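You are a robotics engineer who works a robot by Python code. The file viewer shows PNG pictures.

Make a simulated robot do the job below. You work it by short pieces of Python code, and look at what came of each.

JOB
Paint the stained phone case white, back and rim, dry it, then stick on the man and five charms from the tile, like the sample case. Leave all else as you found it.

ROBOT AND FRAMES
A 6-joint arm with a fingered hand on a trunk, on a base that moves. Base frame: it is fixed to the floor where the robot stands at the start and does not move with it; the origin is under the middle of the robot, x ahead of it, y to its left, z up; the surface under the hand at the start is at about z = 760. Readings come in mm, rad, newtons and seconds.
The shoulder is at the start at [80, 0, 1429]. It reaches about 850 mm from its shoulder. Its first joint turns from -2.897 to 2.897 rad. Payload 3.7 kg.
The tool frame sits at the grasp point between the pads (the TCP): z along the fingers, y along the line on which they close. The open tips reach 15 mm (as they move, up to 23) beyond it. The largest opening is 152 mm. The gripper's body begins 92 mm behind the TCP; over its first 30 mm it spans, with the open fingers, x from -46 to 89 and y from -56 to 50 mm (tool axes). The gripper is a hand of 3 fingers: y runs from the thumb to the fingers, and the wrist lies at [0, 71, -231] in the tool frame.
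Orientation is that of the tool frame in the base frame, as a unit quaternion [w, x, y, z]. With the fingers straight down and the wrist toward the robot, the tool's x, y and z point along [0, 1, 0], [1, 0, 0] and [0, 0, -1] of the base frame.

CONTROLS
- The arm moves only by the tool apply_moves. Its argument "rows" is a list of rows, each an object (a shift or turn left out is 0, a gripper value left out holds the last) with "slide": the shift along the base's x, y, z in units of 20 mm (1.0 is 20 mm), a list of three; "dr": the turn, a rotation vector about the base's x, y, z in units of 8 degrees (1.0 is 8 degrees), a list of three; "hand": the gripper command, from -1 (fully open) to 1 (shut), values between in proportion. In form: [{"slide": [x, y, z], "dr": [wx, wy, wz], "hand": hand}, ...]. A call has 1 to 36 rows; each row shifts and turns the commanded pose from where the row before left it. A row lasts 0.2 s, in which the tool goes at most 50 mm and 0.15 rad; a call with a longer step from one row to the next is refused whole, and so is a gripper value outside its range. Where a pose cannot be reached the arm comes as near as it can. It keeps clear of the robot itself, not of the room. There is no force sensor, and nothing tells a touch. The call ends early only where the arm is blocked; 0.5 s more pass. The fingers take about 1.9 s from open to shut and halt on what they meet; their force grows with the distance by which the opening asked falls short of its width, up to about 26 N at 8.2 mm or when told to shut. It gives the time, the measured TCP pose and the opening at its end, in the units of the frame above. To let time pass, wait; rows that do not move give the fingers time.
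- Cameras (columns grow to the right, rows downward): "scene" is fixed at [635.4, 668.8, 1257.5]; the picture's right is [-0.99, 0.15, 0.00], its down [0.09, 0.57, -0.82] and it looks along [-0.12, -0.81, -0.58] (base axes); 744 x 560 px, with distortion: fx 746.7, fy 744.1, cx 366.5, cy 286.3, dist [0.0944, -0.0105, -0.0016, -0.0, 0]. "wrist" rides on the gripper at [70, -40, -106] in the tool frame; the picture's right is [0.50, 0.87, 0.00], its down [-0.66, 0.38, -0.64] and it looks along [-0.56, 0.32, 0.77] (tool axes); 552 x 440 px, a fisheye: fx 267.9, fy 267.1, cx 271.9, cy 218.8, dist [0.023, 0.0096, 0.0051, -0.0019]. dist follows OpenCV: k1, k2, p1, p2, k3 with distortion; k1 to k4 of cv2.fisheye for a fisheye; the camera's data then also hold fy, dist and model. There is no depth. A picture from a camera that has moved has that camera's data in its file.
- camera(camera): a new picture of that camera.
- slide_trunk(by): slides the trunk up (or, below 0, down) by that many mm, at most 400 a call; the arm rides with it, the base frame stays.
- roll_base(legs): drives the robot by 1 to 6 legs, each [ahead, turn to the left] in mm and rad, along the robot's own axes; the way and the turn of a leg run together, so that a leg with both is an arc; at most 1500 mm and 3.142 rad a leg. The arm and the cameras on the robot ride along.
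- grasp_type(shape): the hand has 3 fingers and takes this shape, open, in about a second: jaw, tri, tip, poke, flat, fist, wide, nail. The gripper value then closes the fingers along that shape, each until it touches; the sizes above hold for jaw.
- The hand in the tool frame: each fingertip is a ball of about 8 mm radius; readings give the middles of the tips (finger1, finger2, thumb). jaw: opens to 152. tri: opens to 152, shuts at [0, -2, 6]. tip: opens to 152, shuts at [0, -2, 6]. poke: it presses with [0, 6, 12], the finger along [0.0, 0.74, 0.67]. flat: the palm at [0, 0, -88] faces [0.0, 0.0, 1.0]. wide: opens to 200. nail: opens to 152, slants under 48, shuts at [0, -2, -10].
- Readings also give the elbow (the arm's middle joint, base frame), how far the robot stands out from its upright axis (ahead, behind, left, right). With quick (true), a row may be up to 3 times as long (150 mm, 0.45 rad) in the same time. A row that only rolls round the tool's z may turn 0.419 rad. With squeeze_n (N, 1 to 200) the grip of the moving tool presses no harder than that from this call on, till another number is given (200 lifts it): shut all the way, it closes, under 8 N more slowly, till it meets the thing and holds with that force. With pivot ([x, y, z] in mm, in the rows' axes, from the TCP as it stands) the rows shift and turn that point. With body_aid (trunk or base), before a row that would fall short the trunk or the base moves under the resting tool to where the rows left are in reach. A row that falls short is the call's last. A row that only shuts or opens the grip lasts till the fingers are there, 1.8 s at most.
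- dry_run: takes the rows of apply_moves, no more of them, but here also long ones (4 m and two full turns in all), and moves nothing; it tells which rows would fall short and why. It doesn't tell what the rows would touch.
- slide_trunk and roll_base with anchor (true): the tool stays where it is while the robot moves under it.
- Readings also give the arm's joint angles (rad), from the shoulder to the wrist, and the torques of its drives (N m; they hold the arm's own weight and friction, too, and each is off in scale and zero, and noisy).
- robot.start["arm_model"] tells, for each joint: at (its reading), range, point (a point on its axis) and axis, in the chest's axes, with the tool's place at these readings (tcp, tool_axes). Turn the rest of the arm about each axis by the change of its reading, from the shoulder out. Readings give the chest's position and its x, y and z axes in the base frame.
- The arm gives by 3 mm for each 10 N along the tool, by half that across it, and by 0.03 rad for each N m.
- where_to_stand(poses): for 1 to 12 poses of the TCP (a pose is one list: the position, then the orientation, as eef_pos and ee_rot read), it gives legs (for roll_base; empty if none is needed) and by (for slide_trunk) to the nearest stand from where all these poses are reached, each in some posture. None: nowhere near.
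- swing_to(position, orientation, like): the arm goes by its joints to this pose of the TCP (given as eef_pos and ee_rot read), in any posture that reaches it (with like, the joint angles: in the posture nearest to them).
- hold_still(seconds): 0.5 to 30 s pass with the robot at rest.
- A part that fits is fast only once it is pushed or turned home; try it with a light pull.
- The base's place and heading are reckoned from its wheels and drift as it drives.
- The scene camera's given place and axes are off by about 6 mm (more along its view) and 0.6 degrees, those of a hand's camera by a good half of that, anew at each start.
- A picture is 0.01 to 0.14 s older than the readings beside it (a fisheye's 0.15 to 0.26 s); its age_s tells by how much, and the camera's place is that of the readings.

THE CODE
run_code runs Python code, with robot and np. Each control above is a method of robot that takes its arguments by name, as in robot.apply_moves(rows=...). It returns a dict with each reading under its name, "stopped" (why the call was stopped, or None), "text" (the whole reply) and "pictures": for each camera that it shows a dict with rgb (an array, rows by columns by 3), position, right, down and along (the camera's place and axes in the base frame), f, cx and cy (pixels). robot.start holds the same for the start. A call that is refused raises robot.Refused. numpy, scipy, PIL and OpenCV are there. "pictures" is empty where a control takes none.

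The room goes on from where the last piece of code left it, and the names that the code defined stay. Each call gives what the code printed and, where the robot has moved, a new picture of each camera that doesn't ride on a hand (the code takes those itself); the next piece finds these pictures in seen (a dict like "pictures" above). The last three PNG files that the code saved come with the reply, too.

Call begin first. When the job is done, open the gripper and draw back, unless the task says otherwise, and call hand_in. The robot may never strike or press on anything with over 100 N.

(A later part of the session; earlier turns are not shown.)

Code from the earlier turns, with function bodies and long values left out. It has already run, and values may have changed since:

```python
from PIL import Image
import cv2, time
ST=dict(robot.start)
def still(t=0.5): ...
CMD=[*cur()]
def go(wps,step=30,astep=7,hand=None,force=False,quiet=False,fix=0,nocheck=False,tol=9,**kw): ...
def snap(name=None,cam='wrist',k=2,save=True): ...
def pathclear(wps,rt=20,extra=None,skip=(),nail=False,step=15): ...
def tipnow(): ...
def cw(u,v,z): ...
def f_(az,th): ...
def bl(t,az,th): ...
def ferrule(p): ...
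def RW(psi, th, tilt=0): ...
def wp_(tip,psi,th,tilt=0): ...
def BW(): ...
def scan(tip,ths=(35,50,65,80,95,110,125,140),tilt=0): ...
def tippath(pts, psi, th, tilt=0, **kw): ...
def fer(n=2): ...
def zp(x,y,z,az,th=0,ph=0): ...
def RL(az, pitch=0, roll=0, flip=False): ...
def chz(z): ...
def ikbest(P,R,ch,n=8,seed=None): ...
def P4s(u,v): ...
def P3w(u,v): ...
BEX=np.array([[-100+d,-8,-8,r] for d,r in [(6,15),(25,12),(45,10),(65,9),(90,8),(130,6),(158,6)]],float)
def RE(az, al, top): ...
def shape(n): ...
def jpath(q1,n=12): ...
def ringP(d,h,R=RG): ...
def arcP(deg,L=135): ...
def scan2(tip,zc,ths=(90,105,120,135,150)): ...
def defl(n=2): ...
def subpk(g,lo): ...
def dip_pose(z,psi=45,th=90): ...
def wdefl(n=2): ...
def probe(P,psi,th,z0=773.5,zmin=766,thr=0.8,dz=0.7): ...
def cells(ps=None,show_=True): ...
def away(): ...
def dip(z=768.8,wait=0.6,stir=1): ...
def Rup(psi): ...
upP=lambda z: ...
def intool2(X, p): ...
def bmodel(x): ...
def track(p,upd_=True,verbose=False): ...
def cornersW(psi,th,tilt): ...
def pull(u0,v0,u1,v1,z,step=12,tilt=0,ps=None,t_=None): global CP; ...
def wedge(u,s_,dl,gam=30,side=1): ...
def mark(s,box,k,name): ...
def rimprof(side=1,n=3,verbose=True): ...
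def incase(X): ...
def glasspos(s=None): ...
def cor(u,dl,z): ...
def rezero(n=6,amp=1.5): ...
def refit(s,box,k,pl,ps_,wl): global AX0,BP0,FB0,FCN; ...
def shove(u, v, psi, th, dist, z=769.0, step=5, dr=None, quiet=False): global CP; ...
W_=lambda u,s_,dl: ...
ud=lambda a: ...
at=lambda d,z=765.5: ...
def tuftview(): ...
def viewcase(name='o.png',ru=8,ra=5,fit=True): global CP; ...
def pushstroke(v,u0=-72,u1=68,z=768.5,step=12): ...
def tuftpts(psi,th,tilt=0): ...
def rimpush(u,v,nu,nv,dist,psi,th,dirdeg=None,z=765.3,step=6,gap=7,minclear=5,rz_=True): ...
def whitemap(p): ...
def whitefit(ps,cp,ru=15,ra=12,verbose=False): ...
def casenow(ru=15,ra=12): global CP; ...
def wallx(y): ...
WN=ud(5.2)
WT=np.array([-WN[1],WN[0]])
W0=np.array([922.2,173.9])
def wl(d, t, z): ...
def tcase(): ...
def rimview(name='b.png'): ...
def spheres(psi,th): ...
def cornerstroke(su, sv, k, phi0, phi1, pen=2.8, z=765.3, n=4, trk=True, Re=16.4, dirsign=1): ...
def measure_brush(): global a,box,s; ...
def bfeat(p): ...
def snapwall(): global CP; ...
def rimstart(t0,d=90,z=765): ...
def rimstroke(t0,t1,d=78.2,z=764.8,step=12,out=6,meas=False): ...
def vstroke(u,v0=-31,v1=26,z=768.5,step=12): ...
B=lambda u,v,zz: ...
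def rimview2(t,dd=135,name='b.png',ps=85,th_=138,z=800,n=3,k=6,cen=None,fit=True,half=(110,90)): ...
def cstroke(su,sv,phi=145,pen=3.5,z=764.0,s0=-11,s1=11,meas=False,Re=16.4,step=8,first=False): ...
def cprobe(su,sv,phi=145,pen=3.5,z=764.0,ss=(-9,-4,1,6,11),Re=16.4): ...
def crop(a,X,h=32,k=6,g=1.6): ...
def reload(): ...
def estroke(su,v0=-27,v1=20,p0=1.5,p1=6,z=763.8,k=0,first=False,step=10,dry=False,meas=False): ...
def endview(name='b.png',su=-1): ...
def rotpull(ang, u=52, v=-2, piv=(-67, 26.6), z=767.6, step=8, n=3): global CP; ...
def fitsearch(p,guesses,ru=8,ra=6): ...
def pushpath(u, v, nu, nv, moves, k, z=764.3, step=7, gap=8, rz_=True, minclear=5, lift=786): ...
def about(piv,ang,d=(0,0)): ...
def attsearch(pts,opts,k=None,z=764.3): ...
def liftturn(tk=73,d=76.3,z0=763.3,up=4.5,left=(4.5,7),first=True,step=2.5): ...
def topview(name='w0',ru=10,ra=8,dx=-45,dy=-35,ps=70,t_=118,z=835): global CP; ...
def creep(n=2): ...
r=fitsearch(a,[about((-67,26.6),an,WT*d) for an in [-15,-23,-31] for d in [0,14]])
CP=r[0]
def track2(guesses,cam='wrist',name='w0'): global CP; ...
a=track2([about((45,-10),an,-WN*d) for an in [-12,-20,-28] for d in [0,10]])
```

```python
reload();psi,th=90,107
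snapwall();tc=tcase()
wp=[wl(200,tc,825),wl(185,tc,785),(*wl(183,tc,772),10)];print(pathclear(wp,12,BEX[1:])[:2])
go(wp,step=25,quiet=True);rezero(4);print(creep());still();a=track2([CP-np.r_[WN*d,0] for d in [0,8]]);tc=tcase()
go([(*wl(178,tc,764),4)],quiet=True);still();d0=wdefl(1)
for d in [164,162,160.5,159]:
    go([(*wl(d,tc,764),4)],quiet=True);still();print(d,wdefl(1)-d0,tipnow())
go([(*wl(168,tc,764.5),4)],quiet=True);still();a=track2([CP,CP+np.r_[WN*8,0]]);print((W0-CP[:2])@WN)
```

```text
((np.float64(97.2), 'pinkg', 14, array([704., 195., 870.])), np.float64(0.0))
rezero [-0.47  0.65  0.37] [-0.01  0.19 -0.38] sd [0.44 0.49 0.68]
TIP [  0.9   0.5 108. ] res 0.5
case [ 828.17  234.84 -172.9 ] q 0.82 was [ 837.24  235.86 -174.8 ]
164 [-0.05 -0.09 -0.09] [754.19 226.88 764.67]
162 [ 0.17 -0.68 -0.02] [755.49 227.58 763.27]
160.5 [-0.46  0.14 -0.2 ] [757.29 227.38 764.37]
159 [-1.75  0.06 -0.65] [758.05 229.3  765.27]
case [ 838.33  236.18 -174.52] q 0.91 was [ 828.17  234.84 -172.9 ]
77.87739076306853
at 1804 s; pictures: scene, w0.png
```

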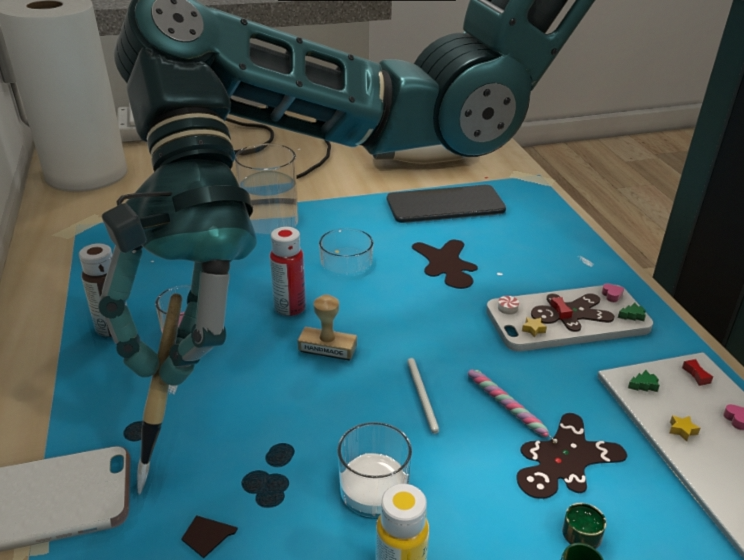

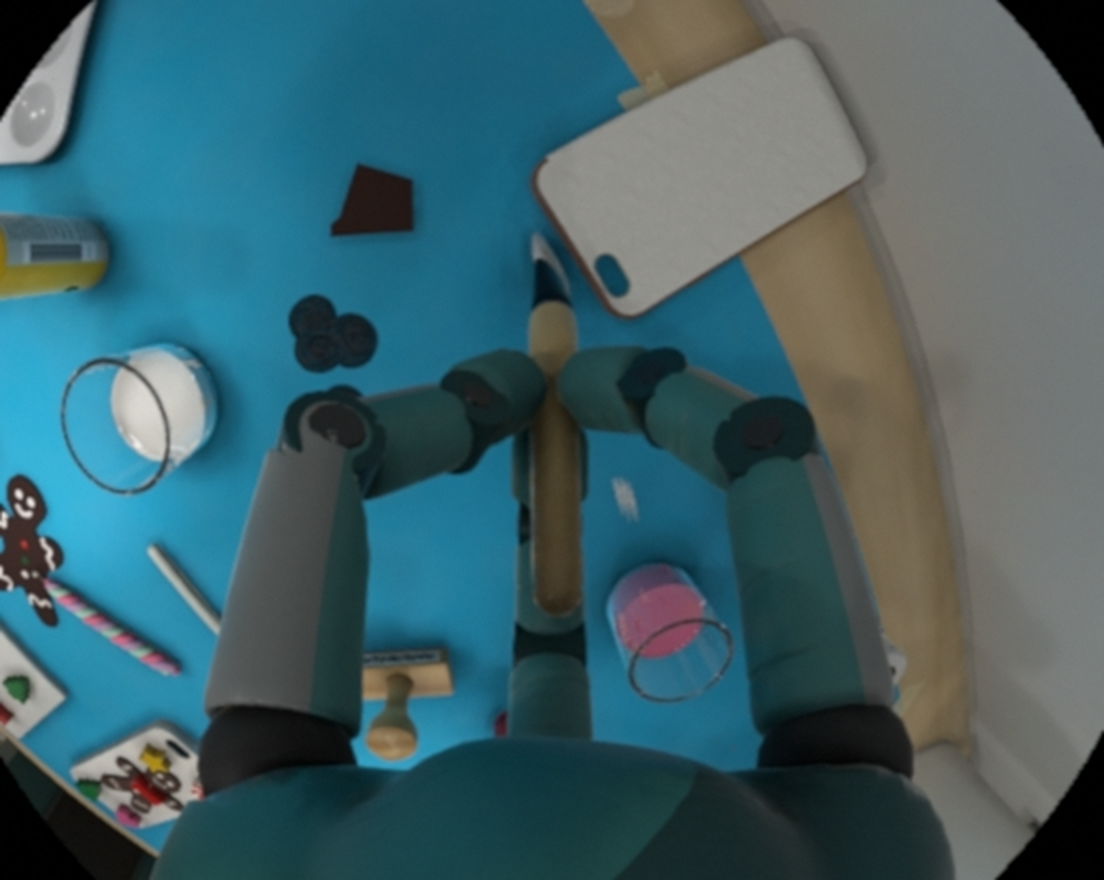

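```python
def endstroke(t0,t1,d=158.4,z=764.0,z1=None,step=10,out=6):
    global CP
    tc=(cw(79*np.sign(-np.cos(np.radians(CP[2]-5.2))),0,0)[:2]-W0)@WT;sg=np.sign(t1-t0);z1=z if z1 is None else z1
    wp=[(*wl(d+out,tc+t0,z+0.3),30),(*wl(d+2,tc+t0,z),6),(*wl(d,tc+t0+sg*1.5,z),6),(*wl(d,tc+t1,z1),step),(*wl(d+out,tc+t1,z+0.3),8)]
    go(wp,quiet=True);still();old=CP.copy();a=snap();CP,q=whitefit([a],CP,12,9);print('t%.0f'%ST['t'],CP-old,CP,'%.2f'%q);return a
ims=[]
for i in range(3):
    a=endstroke(17,-8);ims.append(crop(a,cw(79,0,765),h=50,k=6))
Image.fromarray(np.hstack(ims)).save('b.png')
```

```text
t1807 [-1.85 -0.08  0.71] [ 836.48  236.1  -173.8 ] 0.92
t1809 [ 0.16 -1.18 -0.63] [ 836.64  234.93 -174.43] 0.96
t1812 [-3.39 -0.71  0.18] [ 833.26  234.21 -174.25] 0.70
at 1811 s; pictures: scene, b.png
```

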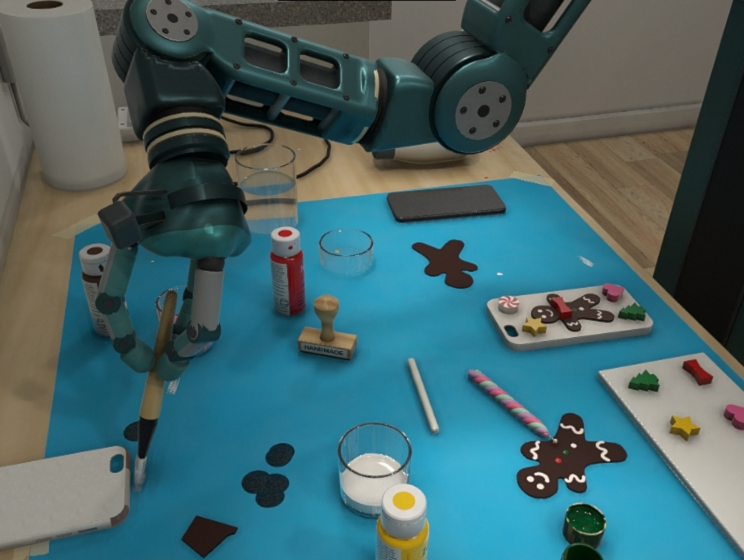

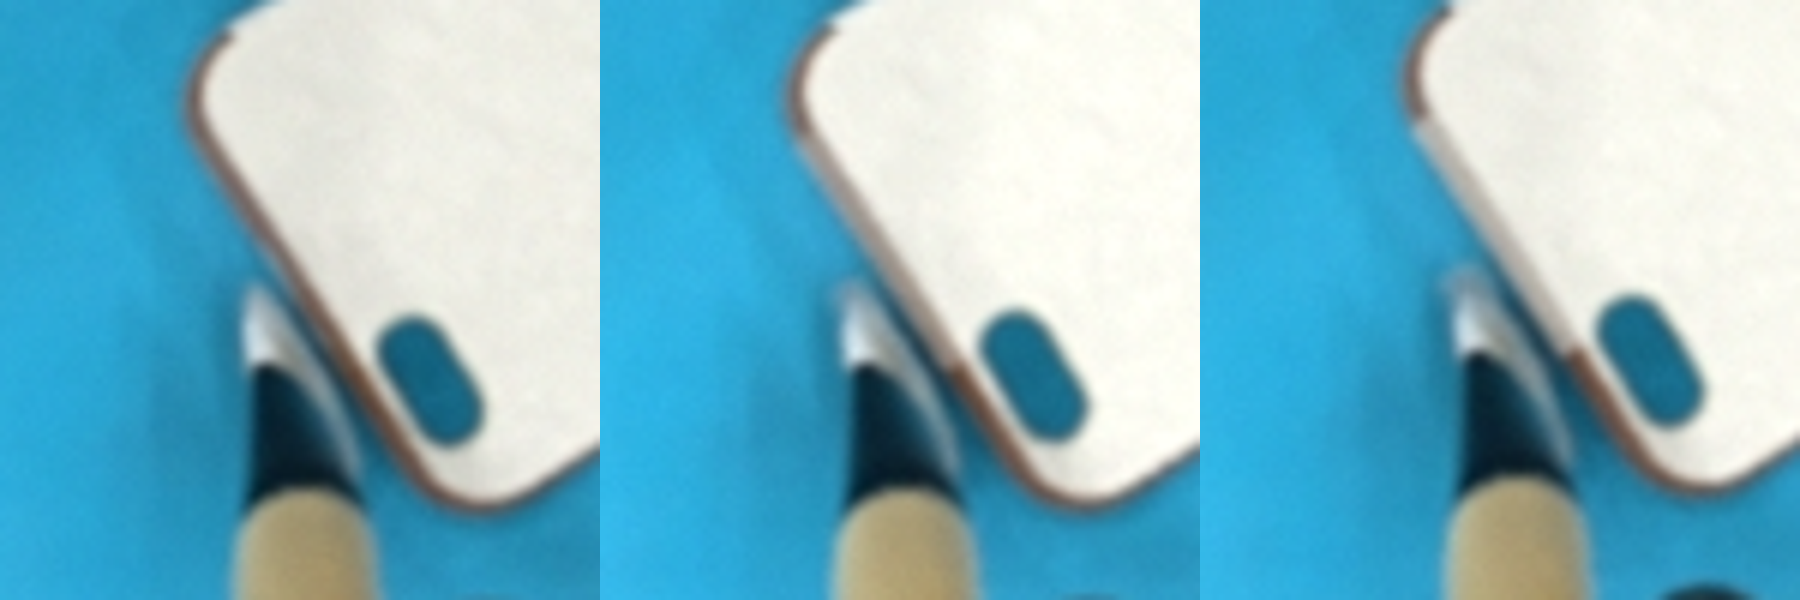

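```python
ims=[]
for t0,t1 in [(-38,-12),(-38,-12),(17,-10),(-38,-12),(17,-10),(-38,-12)]:
    a=endstroke(t0,t1);ims.append(crop(a,cw(79,0,765),h=50,k=6))
Image.fromarray(np.vstack([np.hstack(ims[:3]),np.hstack(ims[3:])])).save('b.png')
```

```text
t1814 [ 4.89  1.11 -0.23] [ 838.15  235.32 -174.47] 0.89
t1816 [-2.05  1.61  0.37] [ 836.1   236.93 -174.1 ] 0.90
t1819 [ 1.53 -0.27  0.12] [ 837.63  236.66 -173.98] 0.75
t1822 [ 1.36  3.01 -0.79] [ 838.99  239.67 -174.77] 0.74
t1824 [-1.1  -2.71  0.16] [ 837.89  236.96 -174.61] 0.87
t1827 [-1.46 -0.56  0.49] [ 836.43  236.4  -174.12] 0.77
at 1827 s; pictures: scene, b.png
```

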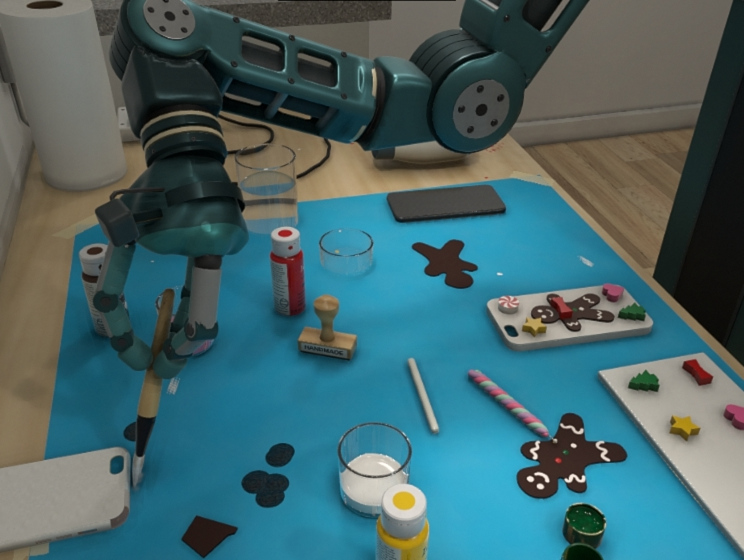

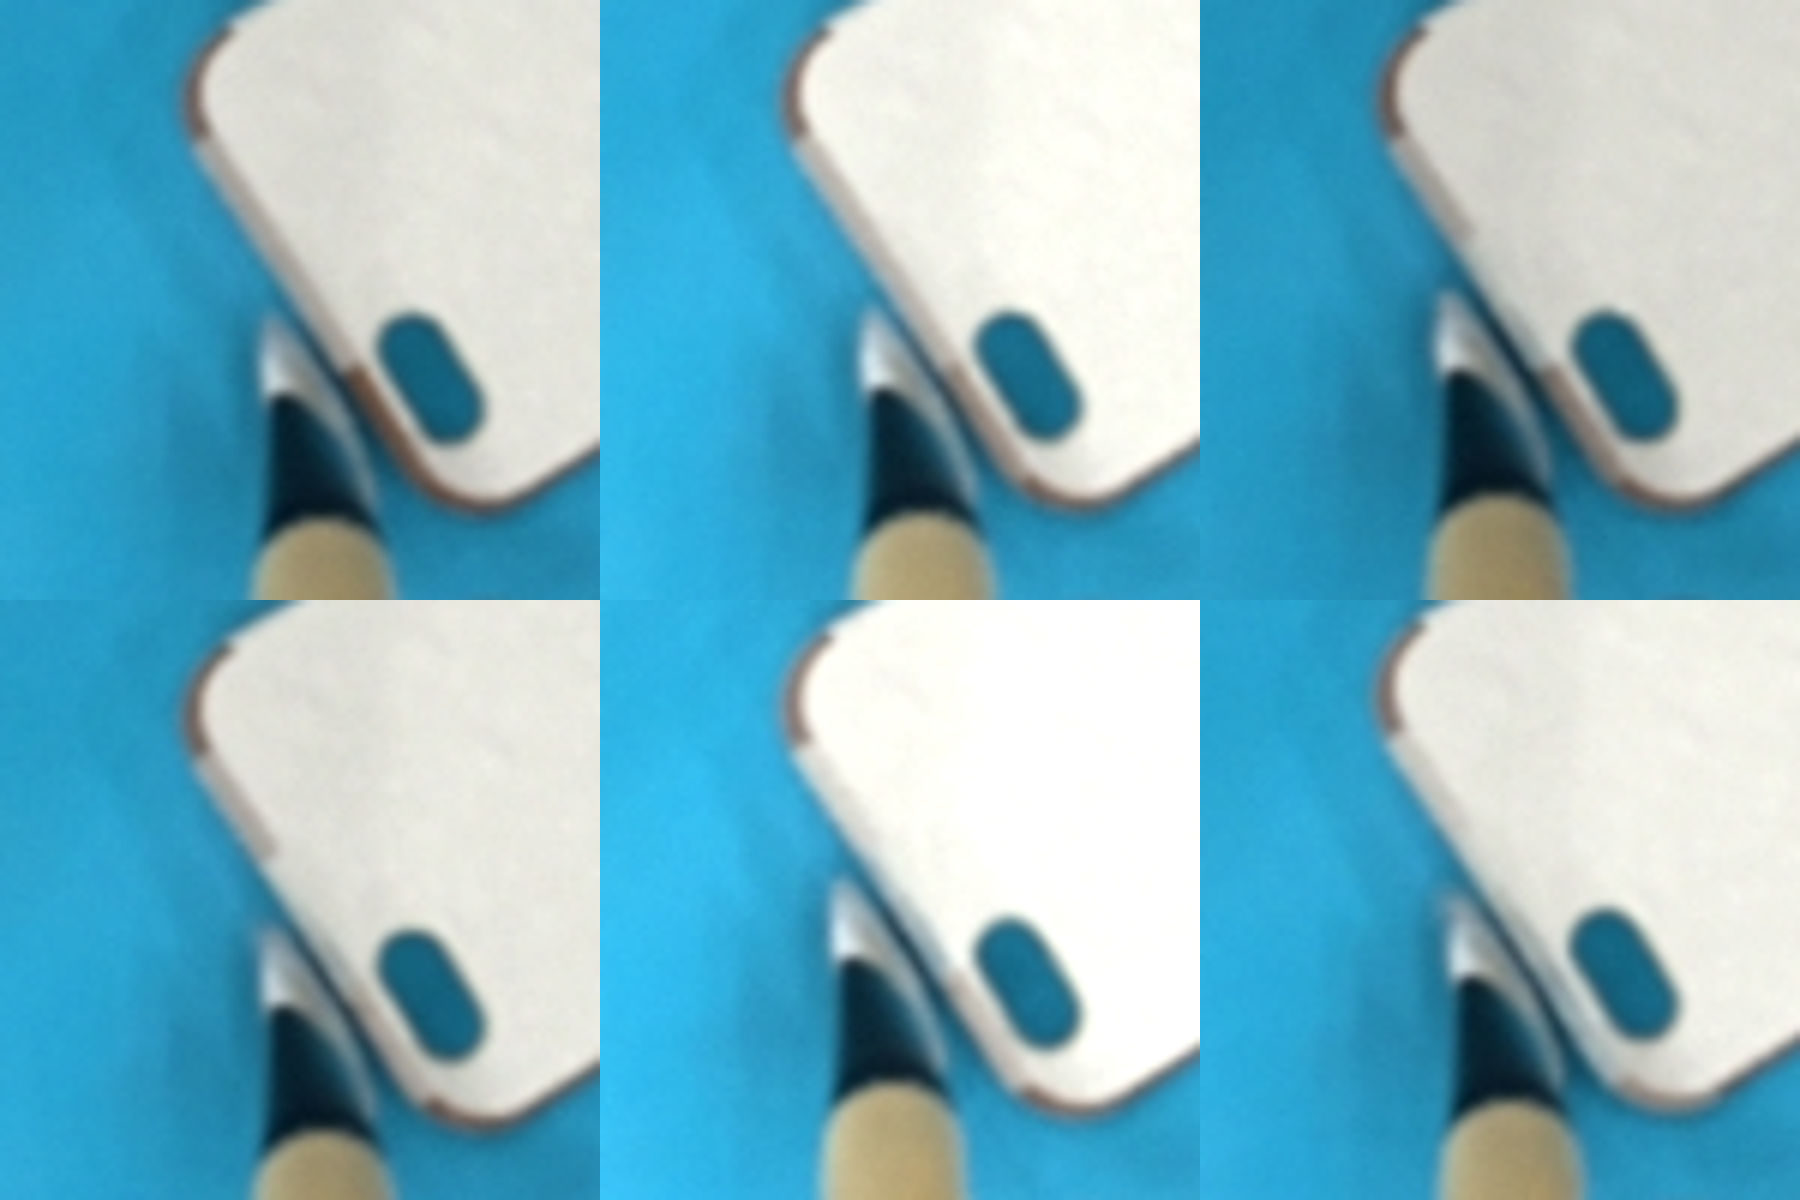

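```python
def cstroke2(su,sv,phi=155,pen=2.8,z=764.0,s0=-9,s1=9,first=False,step=8,Re=16.0):
    global CP
    c=cw(su*67,sv*26.6,0)[:2];S=spheres(psi,th)[1][:2];n=ud(phi);e=ud(phi-90)
    at=lambda s,pn,zz=z:wp_((*(c+n*(Re-pn)+e*s-S),zz),psi,th)
    if first:
        wp=([at(s0,-15,825)] if tipnow()[2]>800 else [(CMD[0]+[0,0,max(.1,782-tipnow()[2])],None)])+[at(s0,-8,782),(*at(s0,-8,772),10)]
        cc=pathclear(wp+[at(s1,pen)],12,BEX[1:])
        if cc[0][0]<5 or cc[1]>1: raise Exception(str(cc))
        go(wp,step=25,quiet=True);rezero(4);print(creep());go([at(s0,-8,z+.5)],step=4,quiet=True)
    go([(*at(s0-5,-5,z+0.3),20),(*at(s0-4,-0.5),6),(*at(s0+1,pen),6),(*at(s1,pen),step),(*at(s1+1,-6,z+.3),8)],quiet=True);still()
    old=CP.copy();a=snap();CP,q=whitefit([a],CP,12,9);print('t%.0f'%ST['t'],CP-old,CP,'%.2f'%q);return a
ims=[]
for i in range(2): a=endstroke(17,-5)
ims.append(crop(a,cw(79,-10,765),h=50,k=6,g=1.4))
psi,th=65,107
for i in range(5):
    a=cstroke2(1,-1,first=(i==0));ims.append(crop(a,cw(75,-30,765),h=50,k=6,g=1.4))
Image.fromarray(np.vstack([np.hstack(ims[:3]),np.hstack(ims[3:])])).save('b.png')
```

```text
t1829 [-0.01  1.18  0.1 ] [ 836.41  237.58 -174.02] 0.79
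t1832 [-0.55 -1.25 -0.02] [ 835.86  236.32 -174.04] 0.83
rezero [2.13 0.37 0.08] [-0.27 -0.31  0.28] sd [0.35 0.79 0.5 ]
TIP [  0.6   0.2 108.2] res 0.1
t1840 [ 2.08  2.52 -1.45] [ 837.94  238.84 -175.49] 0.64
t1842 [ 0.01 -2.81  1.62] [ 837.95  236.03 -173.87] 0.67
t1845 [-0.58  0.66 -0.14] [ 837.37  236.69 -174.  ] 0.65
t1848 [-2.56 -0.64  0.08] [ 834.82  236.05 -173.93] 0.70
t1851 [ 3.36  0.32 -0.12] [ 838.18  236.38 -174.05] 0.69
at 1851 s; pictures: scene, b.png
```

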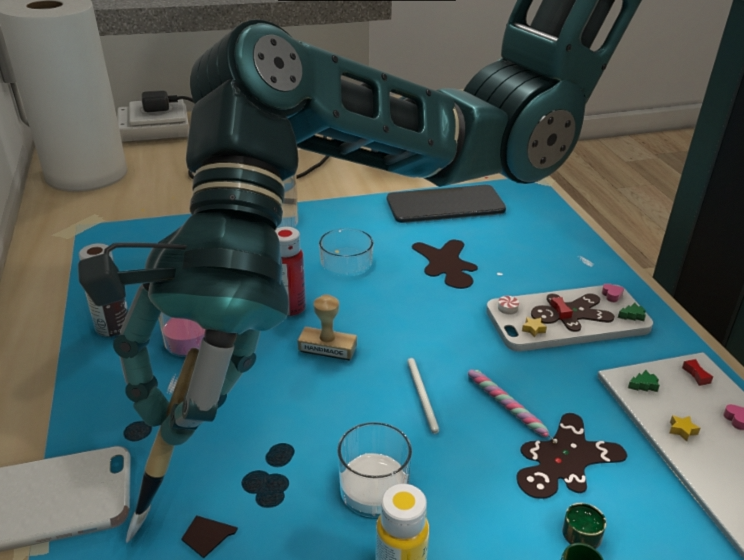

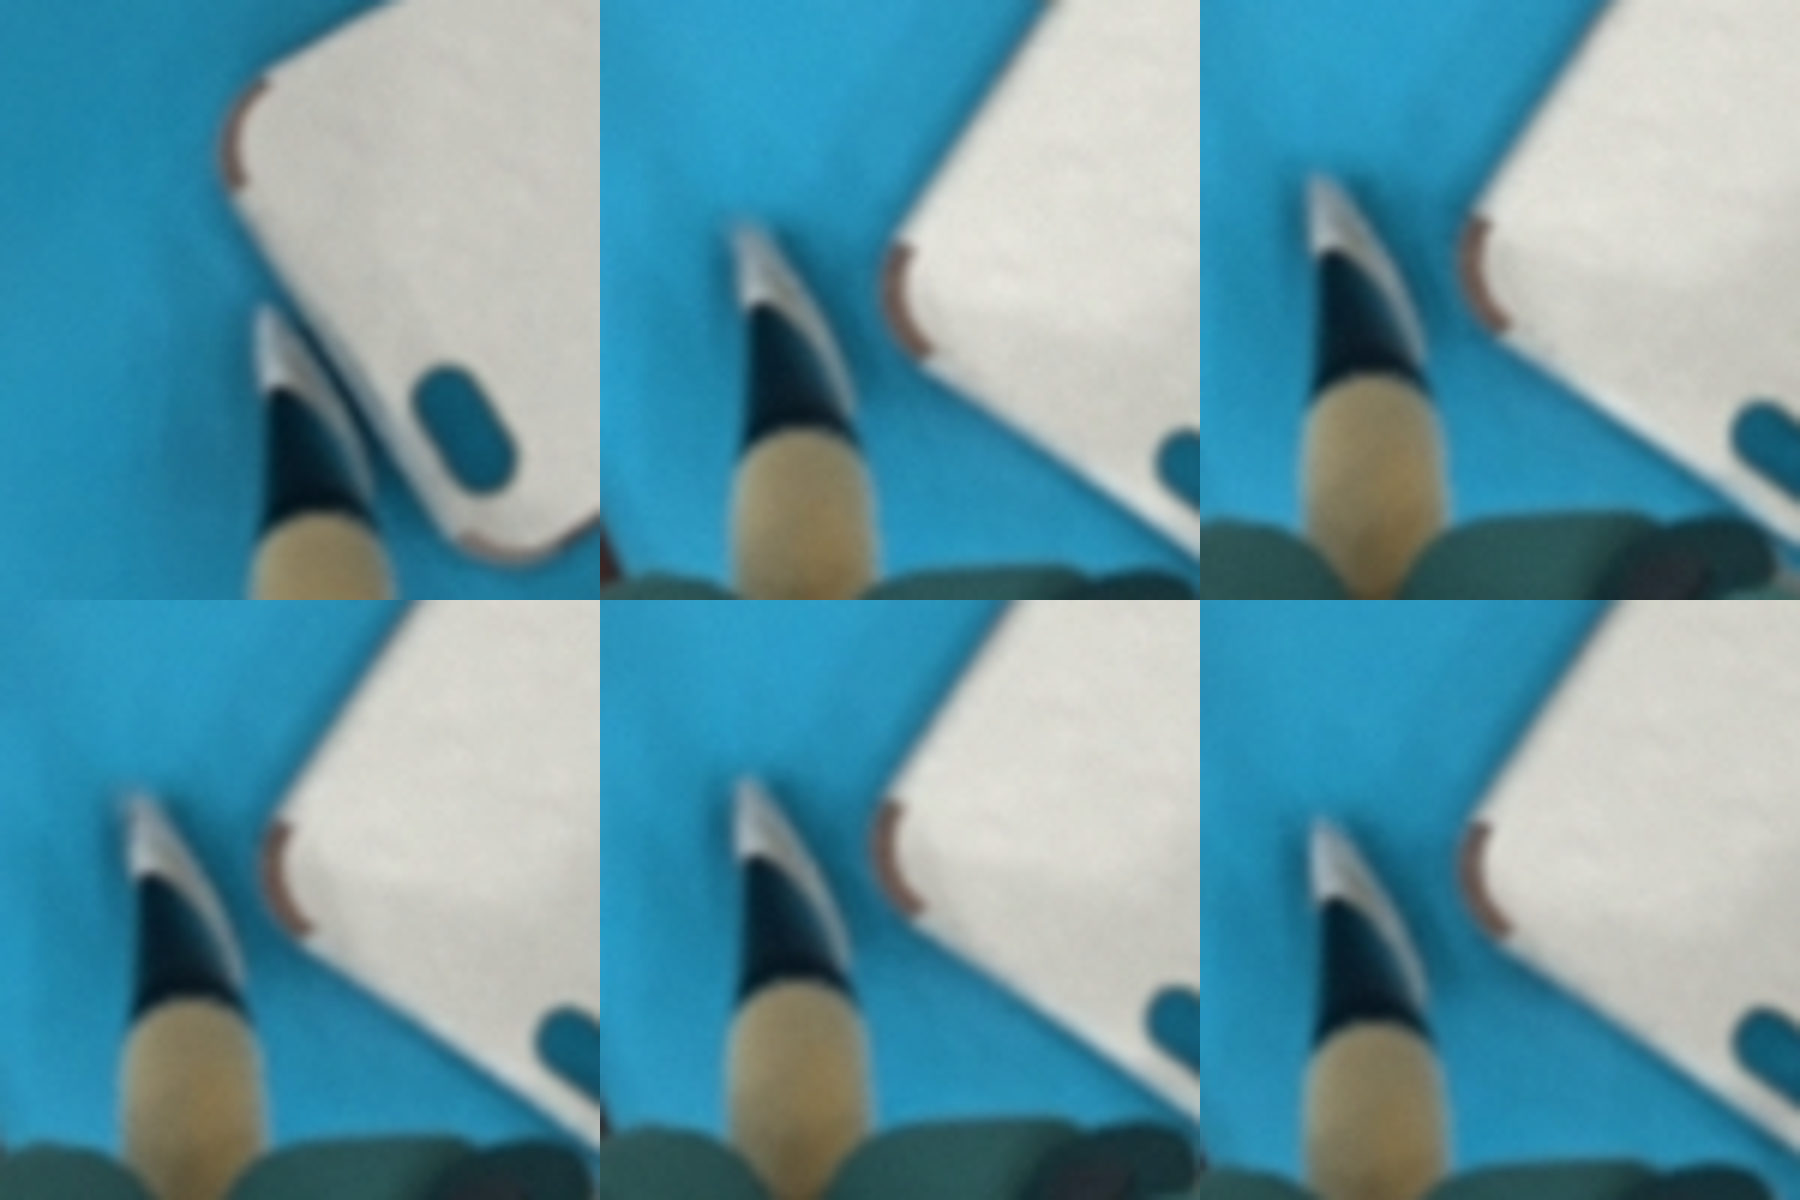

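```python
CP=np.array([837,236.3,-174.8]);snapwall()
def cprobe2(su,sv,phi=155,pens=(1,2.5,4,5.5),z=764.0,s=0,Re=16.0):
    c=cw(su*67,sv*26.6,0)[:2];S=spheres(psi,th)[1][:2];n=ud(phi);e=ud(phi-90)
    at=lambda s,pn,zz=z:wp_((*(c+n*(Re-pn)+e*s-S),zz),psi,th)
    go([(*at(s-4,-6),20)],quiet=True);still();d0=wdefl(1);ims=[]
    for i,pen in enumerate(pens):
        go([(*at(s-3+1.5*i,pen),4)],quiet=True);still();d=wdefl(1)-d0;a=snap();print(pen,'defl n,e,z',round(d[:2]@n,1),round(d[:2]@e,1),round(d[2],1),'tip',tipnow())
        ims.append(cv2.resize(np.clip(a['rgb'][95:175,245:325]*1.6,0,255).astype(np.uint8),None,fx=5,fy=5,interpolation=cv2.INTER_CUBIC))
    go([(*at(s+5,-6),8)],quiet=True);still();print(whitefit([snap()],CP,10,8))
    Image.fromarray(np.hstack(ims)).save('b.png')
cprobe2(1,-1)
```

```text
1 defl n,e,z 0.0 -0.1 -0.2 tip [751.73 258.95 764.85]
2.5 defl n,e,z 0.0 -0.1 0.0 tip [754.63 259.35 764.65]
4 defl n,e,z 1.8 -0.6 -0.8 tip [758.33 259.95 764.45]
5.5 defl n,e,z 3.5 -0.7 -1.1 tip [758.6  261.82 763.25]
(array([ 836.69,  235.23, -174.07]), 0.6814370155334473)
at 1858 s; pictures: scene, b.png
```

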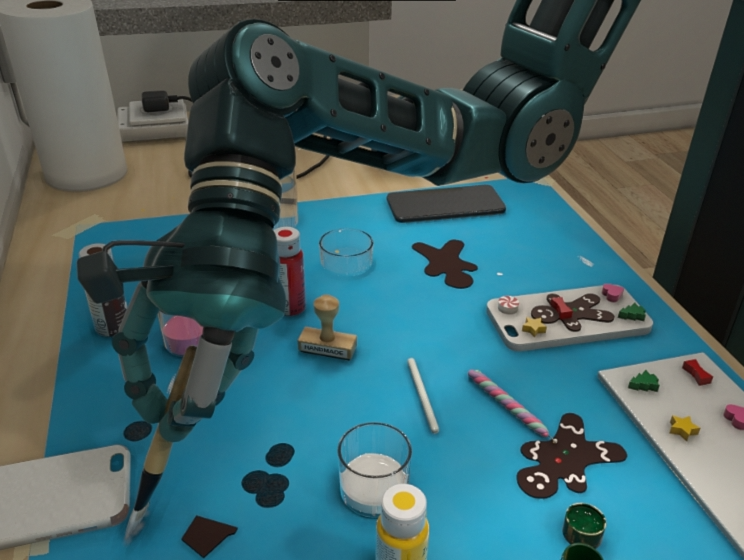

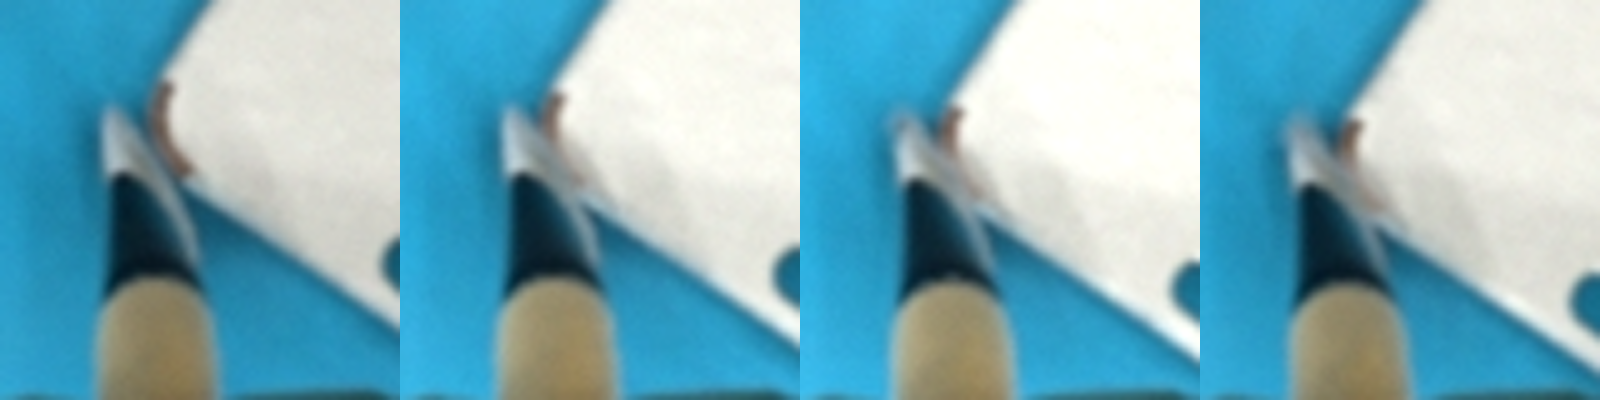

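```python
ims=[];CP0=CP.copy()
for i in range(6):
    a=cstroke2(1,-1,pen=4.8);ims.append(crop(a,cw(75,-30,765),h=50,k=6,g=1.4))
    if abs(CP[1]-CP0[1])>3 or abs(CP[2]-CP0[2])>2.5: break
    CP=CP0.copy()
ims+=[ims[-1]]*(6-len(ims));Image.fromarray(np.vstack([np.hstack(ims[:3]),np.hstack(ims[3:])])).save('b.png')
```

```text
t1861 [ 0.   -1.33  0.88] [ 837.2   234.99 -173.92] 0.67
t1864 [-4.27 -0.87  2.55] [ 832.92  235.45 -172.25] 0.69
at 1864 s; pictures: scene, b.png
```

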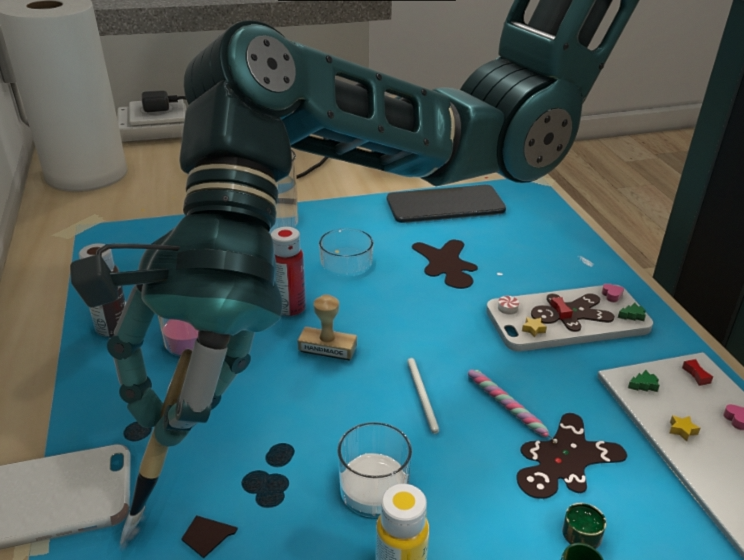

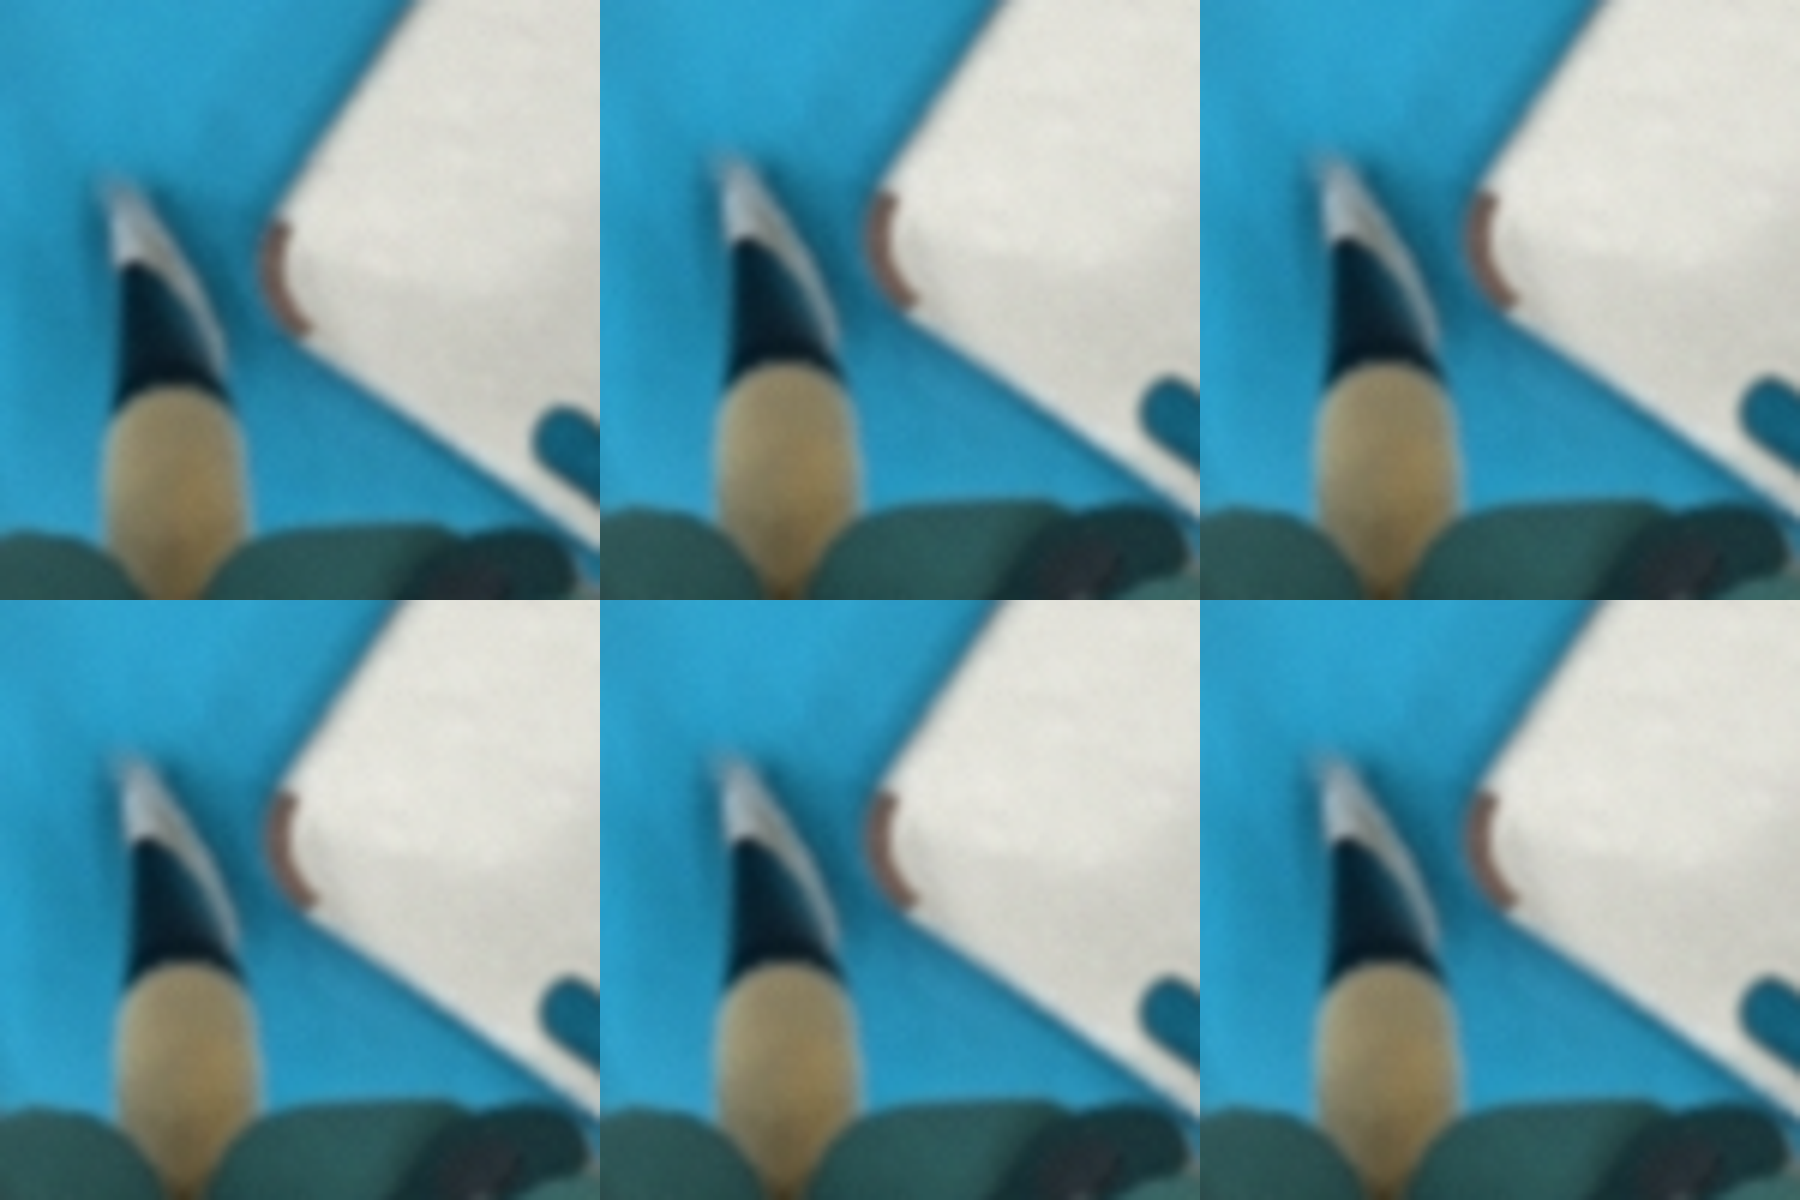

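```python
reload();CP=np.array([837,235.3,-174.8]);snapwall();CP0=CP.copy();psi,th=60,107;ims=[]
for i in range(6):
    a=cstroke2(1,-1,phi=150,pen=4.8,first=(i==0));ims.append(crop(a,cw(75,-30,765),h=50,k=6,g=1.4))
    if abs(CP[1]-CP0[1])>4 or abs(CP[2]-CP0[2])>4: break
    CP=CP0.copy()
ims+=[ims[-1]]*(6-len(ims));Image.fromarray(np.vstack([np.hstack(ims[:3]),np.hstack(ims[3:])])).save('b.png')
```

```text
rezero [-1.07 -2.5   0.  ] [ 0.29 -0.   -0.02] sd [1.05 0.55 0.4 ]
TIP [  2.2   0.  108.5] res 0.5
t1882 [-0.51 -3.18 -1.36] [ 836.77  232.15 -176.16] 0.60
t1885 [-2.56 -3.01 -0.74] [ 834.72  232.32 -175.54] 0.62
t1888 [-4.5  -6.83  0.67] [ 832.78  228.49 -174.13] 0.66
at 1888 s; pictures: scene, b.png
```

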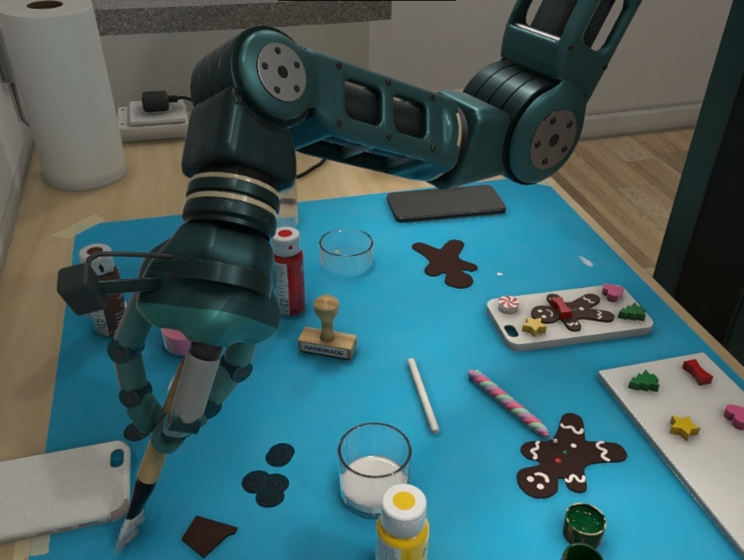

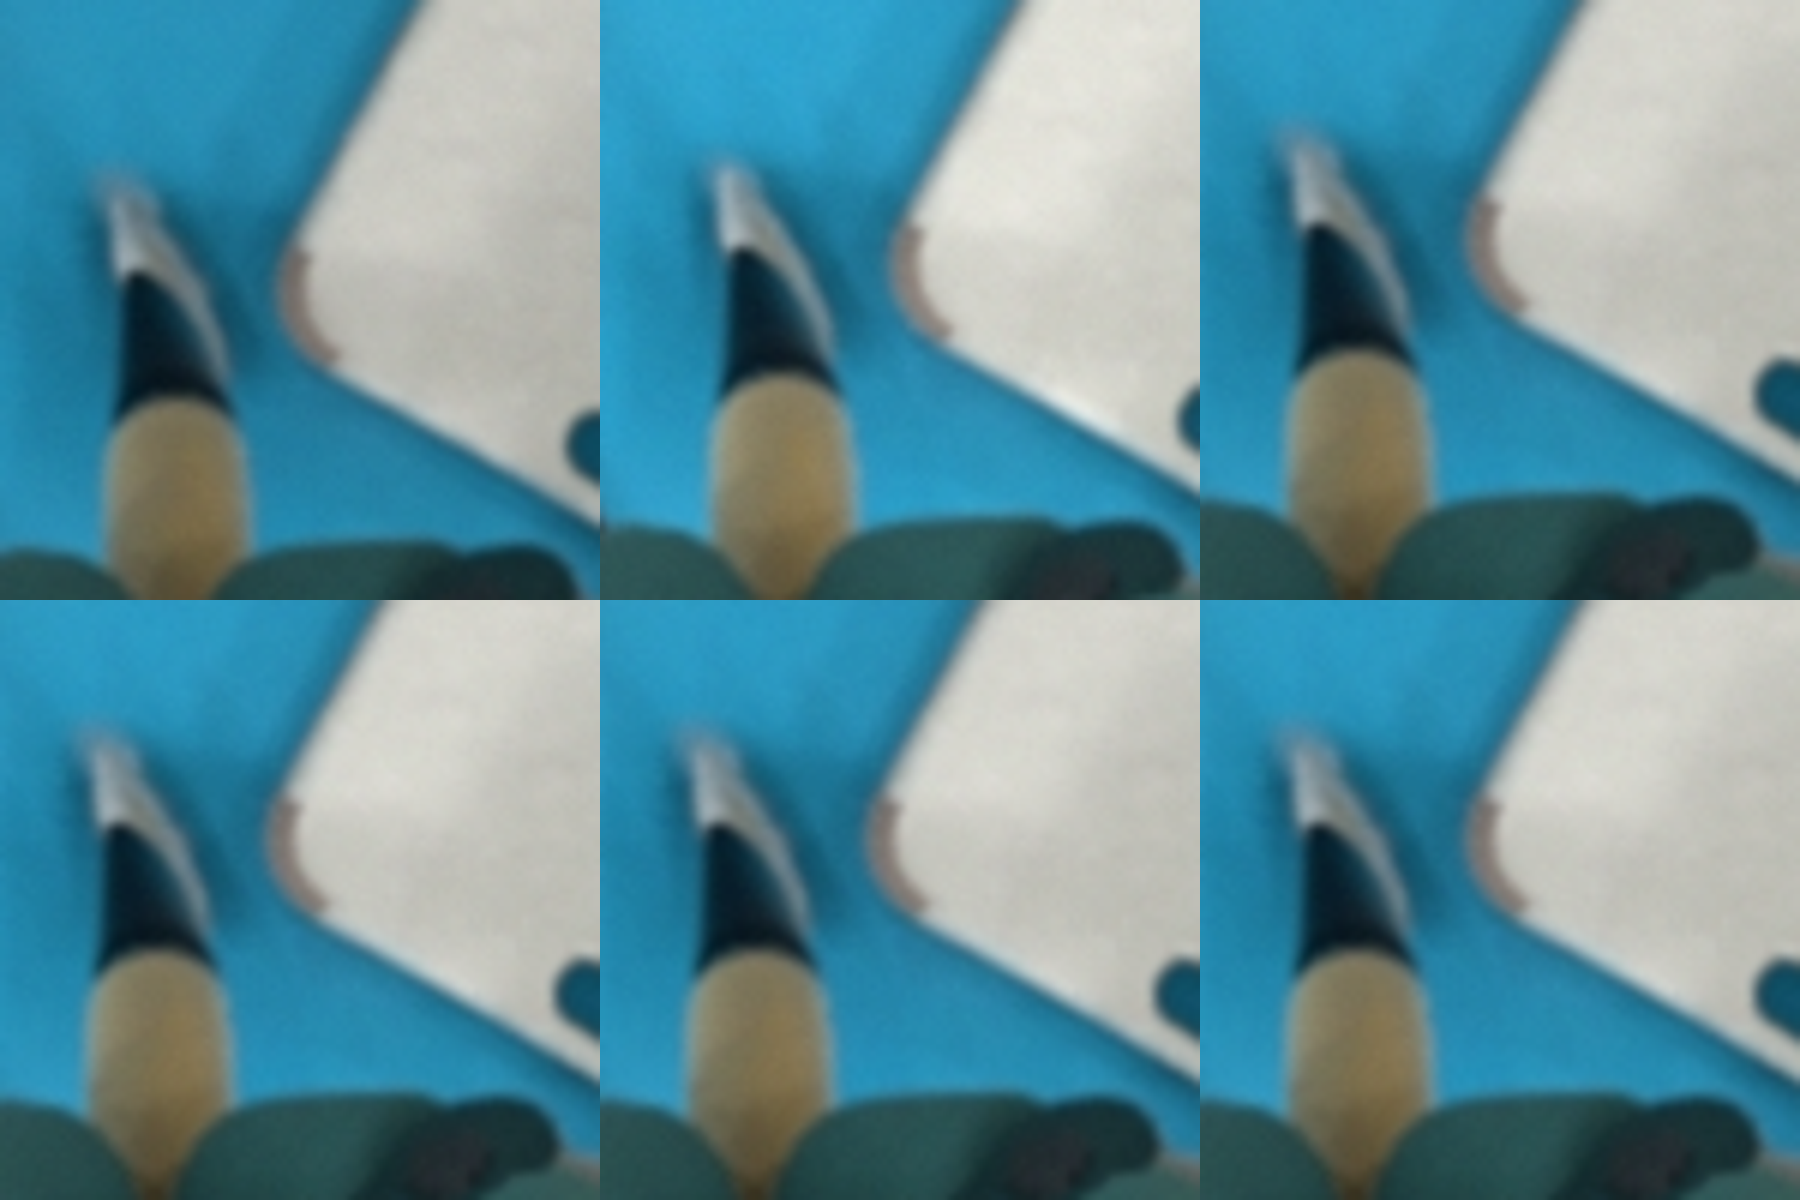

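```python
def snapend():
    # keep the near end's place along the wall, square the case to the wall
    global CP
    k=int(np.round((CP[2]-5.2)/90));su=-np.sign(np.cos(np.radians(CP[2]-5.2)));t=(cw(su*60,0,0)[:2]-W0)@WT
    p=W0-WN*79+WT*t;CP=np.array([p[0],p[1],5.2+90*k])
psi,th=65,107;ims=[]
for i in range(6):
    snapend();a=cstroke2(1,-1,phi=155,pen=4.6,z=764.3);ims.append(crop(a,cw(75,-30,765),h=50,k=6,g=1.4))
ims+=[ims[-1]]*(6-len(ims));Image.fromarray(np.vstack([np.hstack(ims[:3]),np.hstack(ims[3:])])).save('b.png')
```

```text
t1891 [ 0.08  2.52 -1.18] [ 838.    230.78 -175.98] 0.73
t1894 [-3.54 -5.16  0.84] [ 834.05  226.82 -173.96] 0.67
t1897 [-3.05  1.1   0.87] [ 835.06  227.41 -173.93] 0.67
t1900 [-3.21  2.85  0.19] [ 834.85  229.62 -174.61] 0.64
t1903 [-3.75 -1.32 -0.77] [ 834.04  228.37 -175.57] 0.70
t1906 [-3.58 -1.21 -0.12] [ 834.23  228.32 -174.92] 0.58
at 1906 s; pictures: scene, b.png
```

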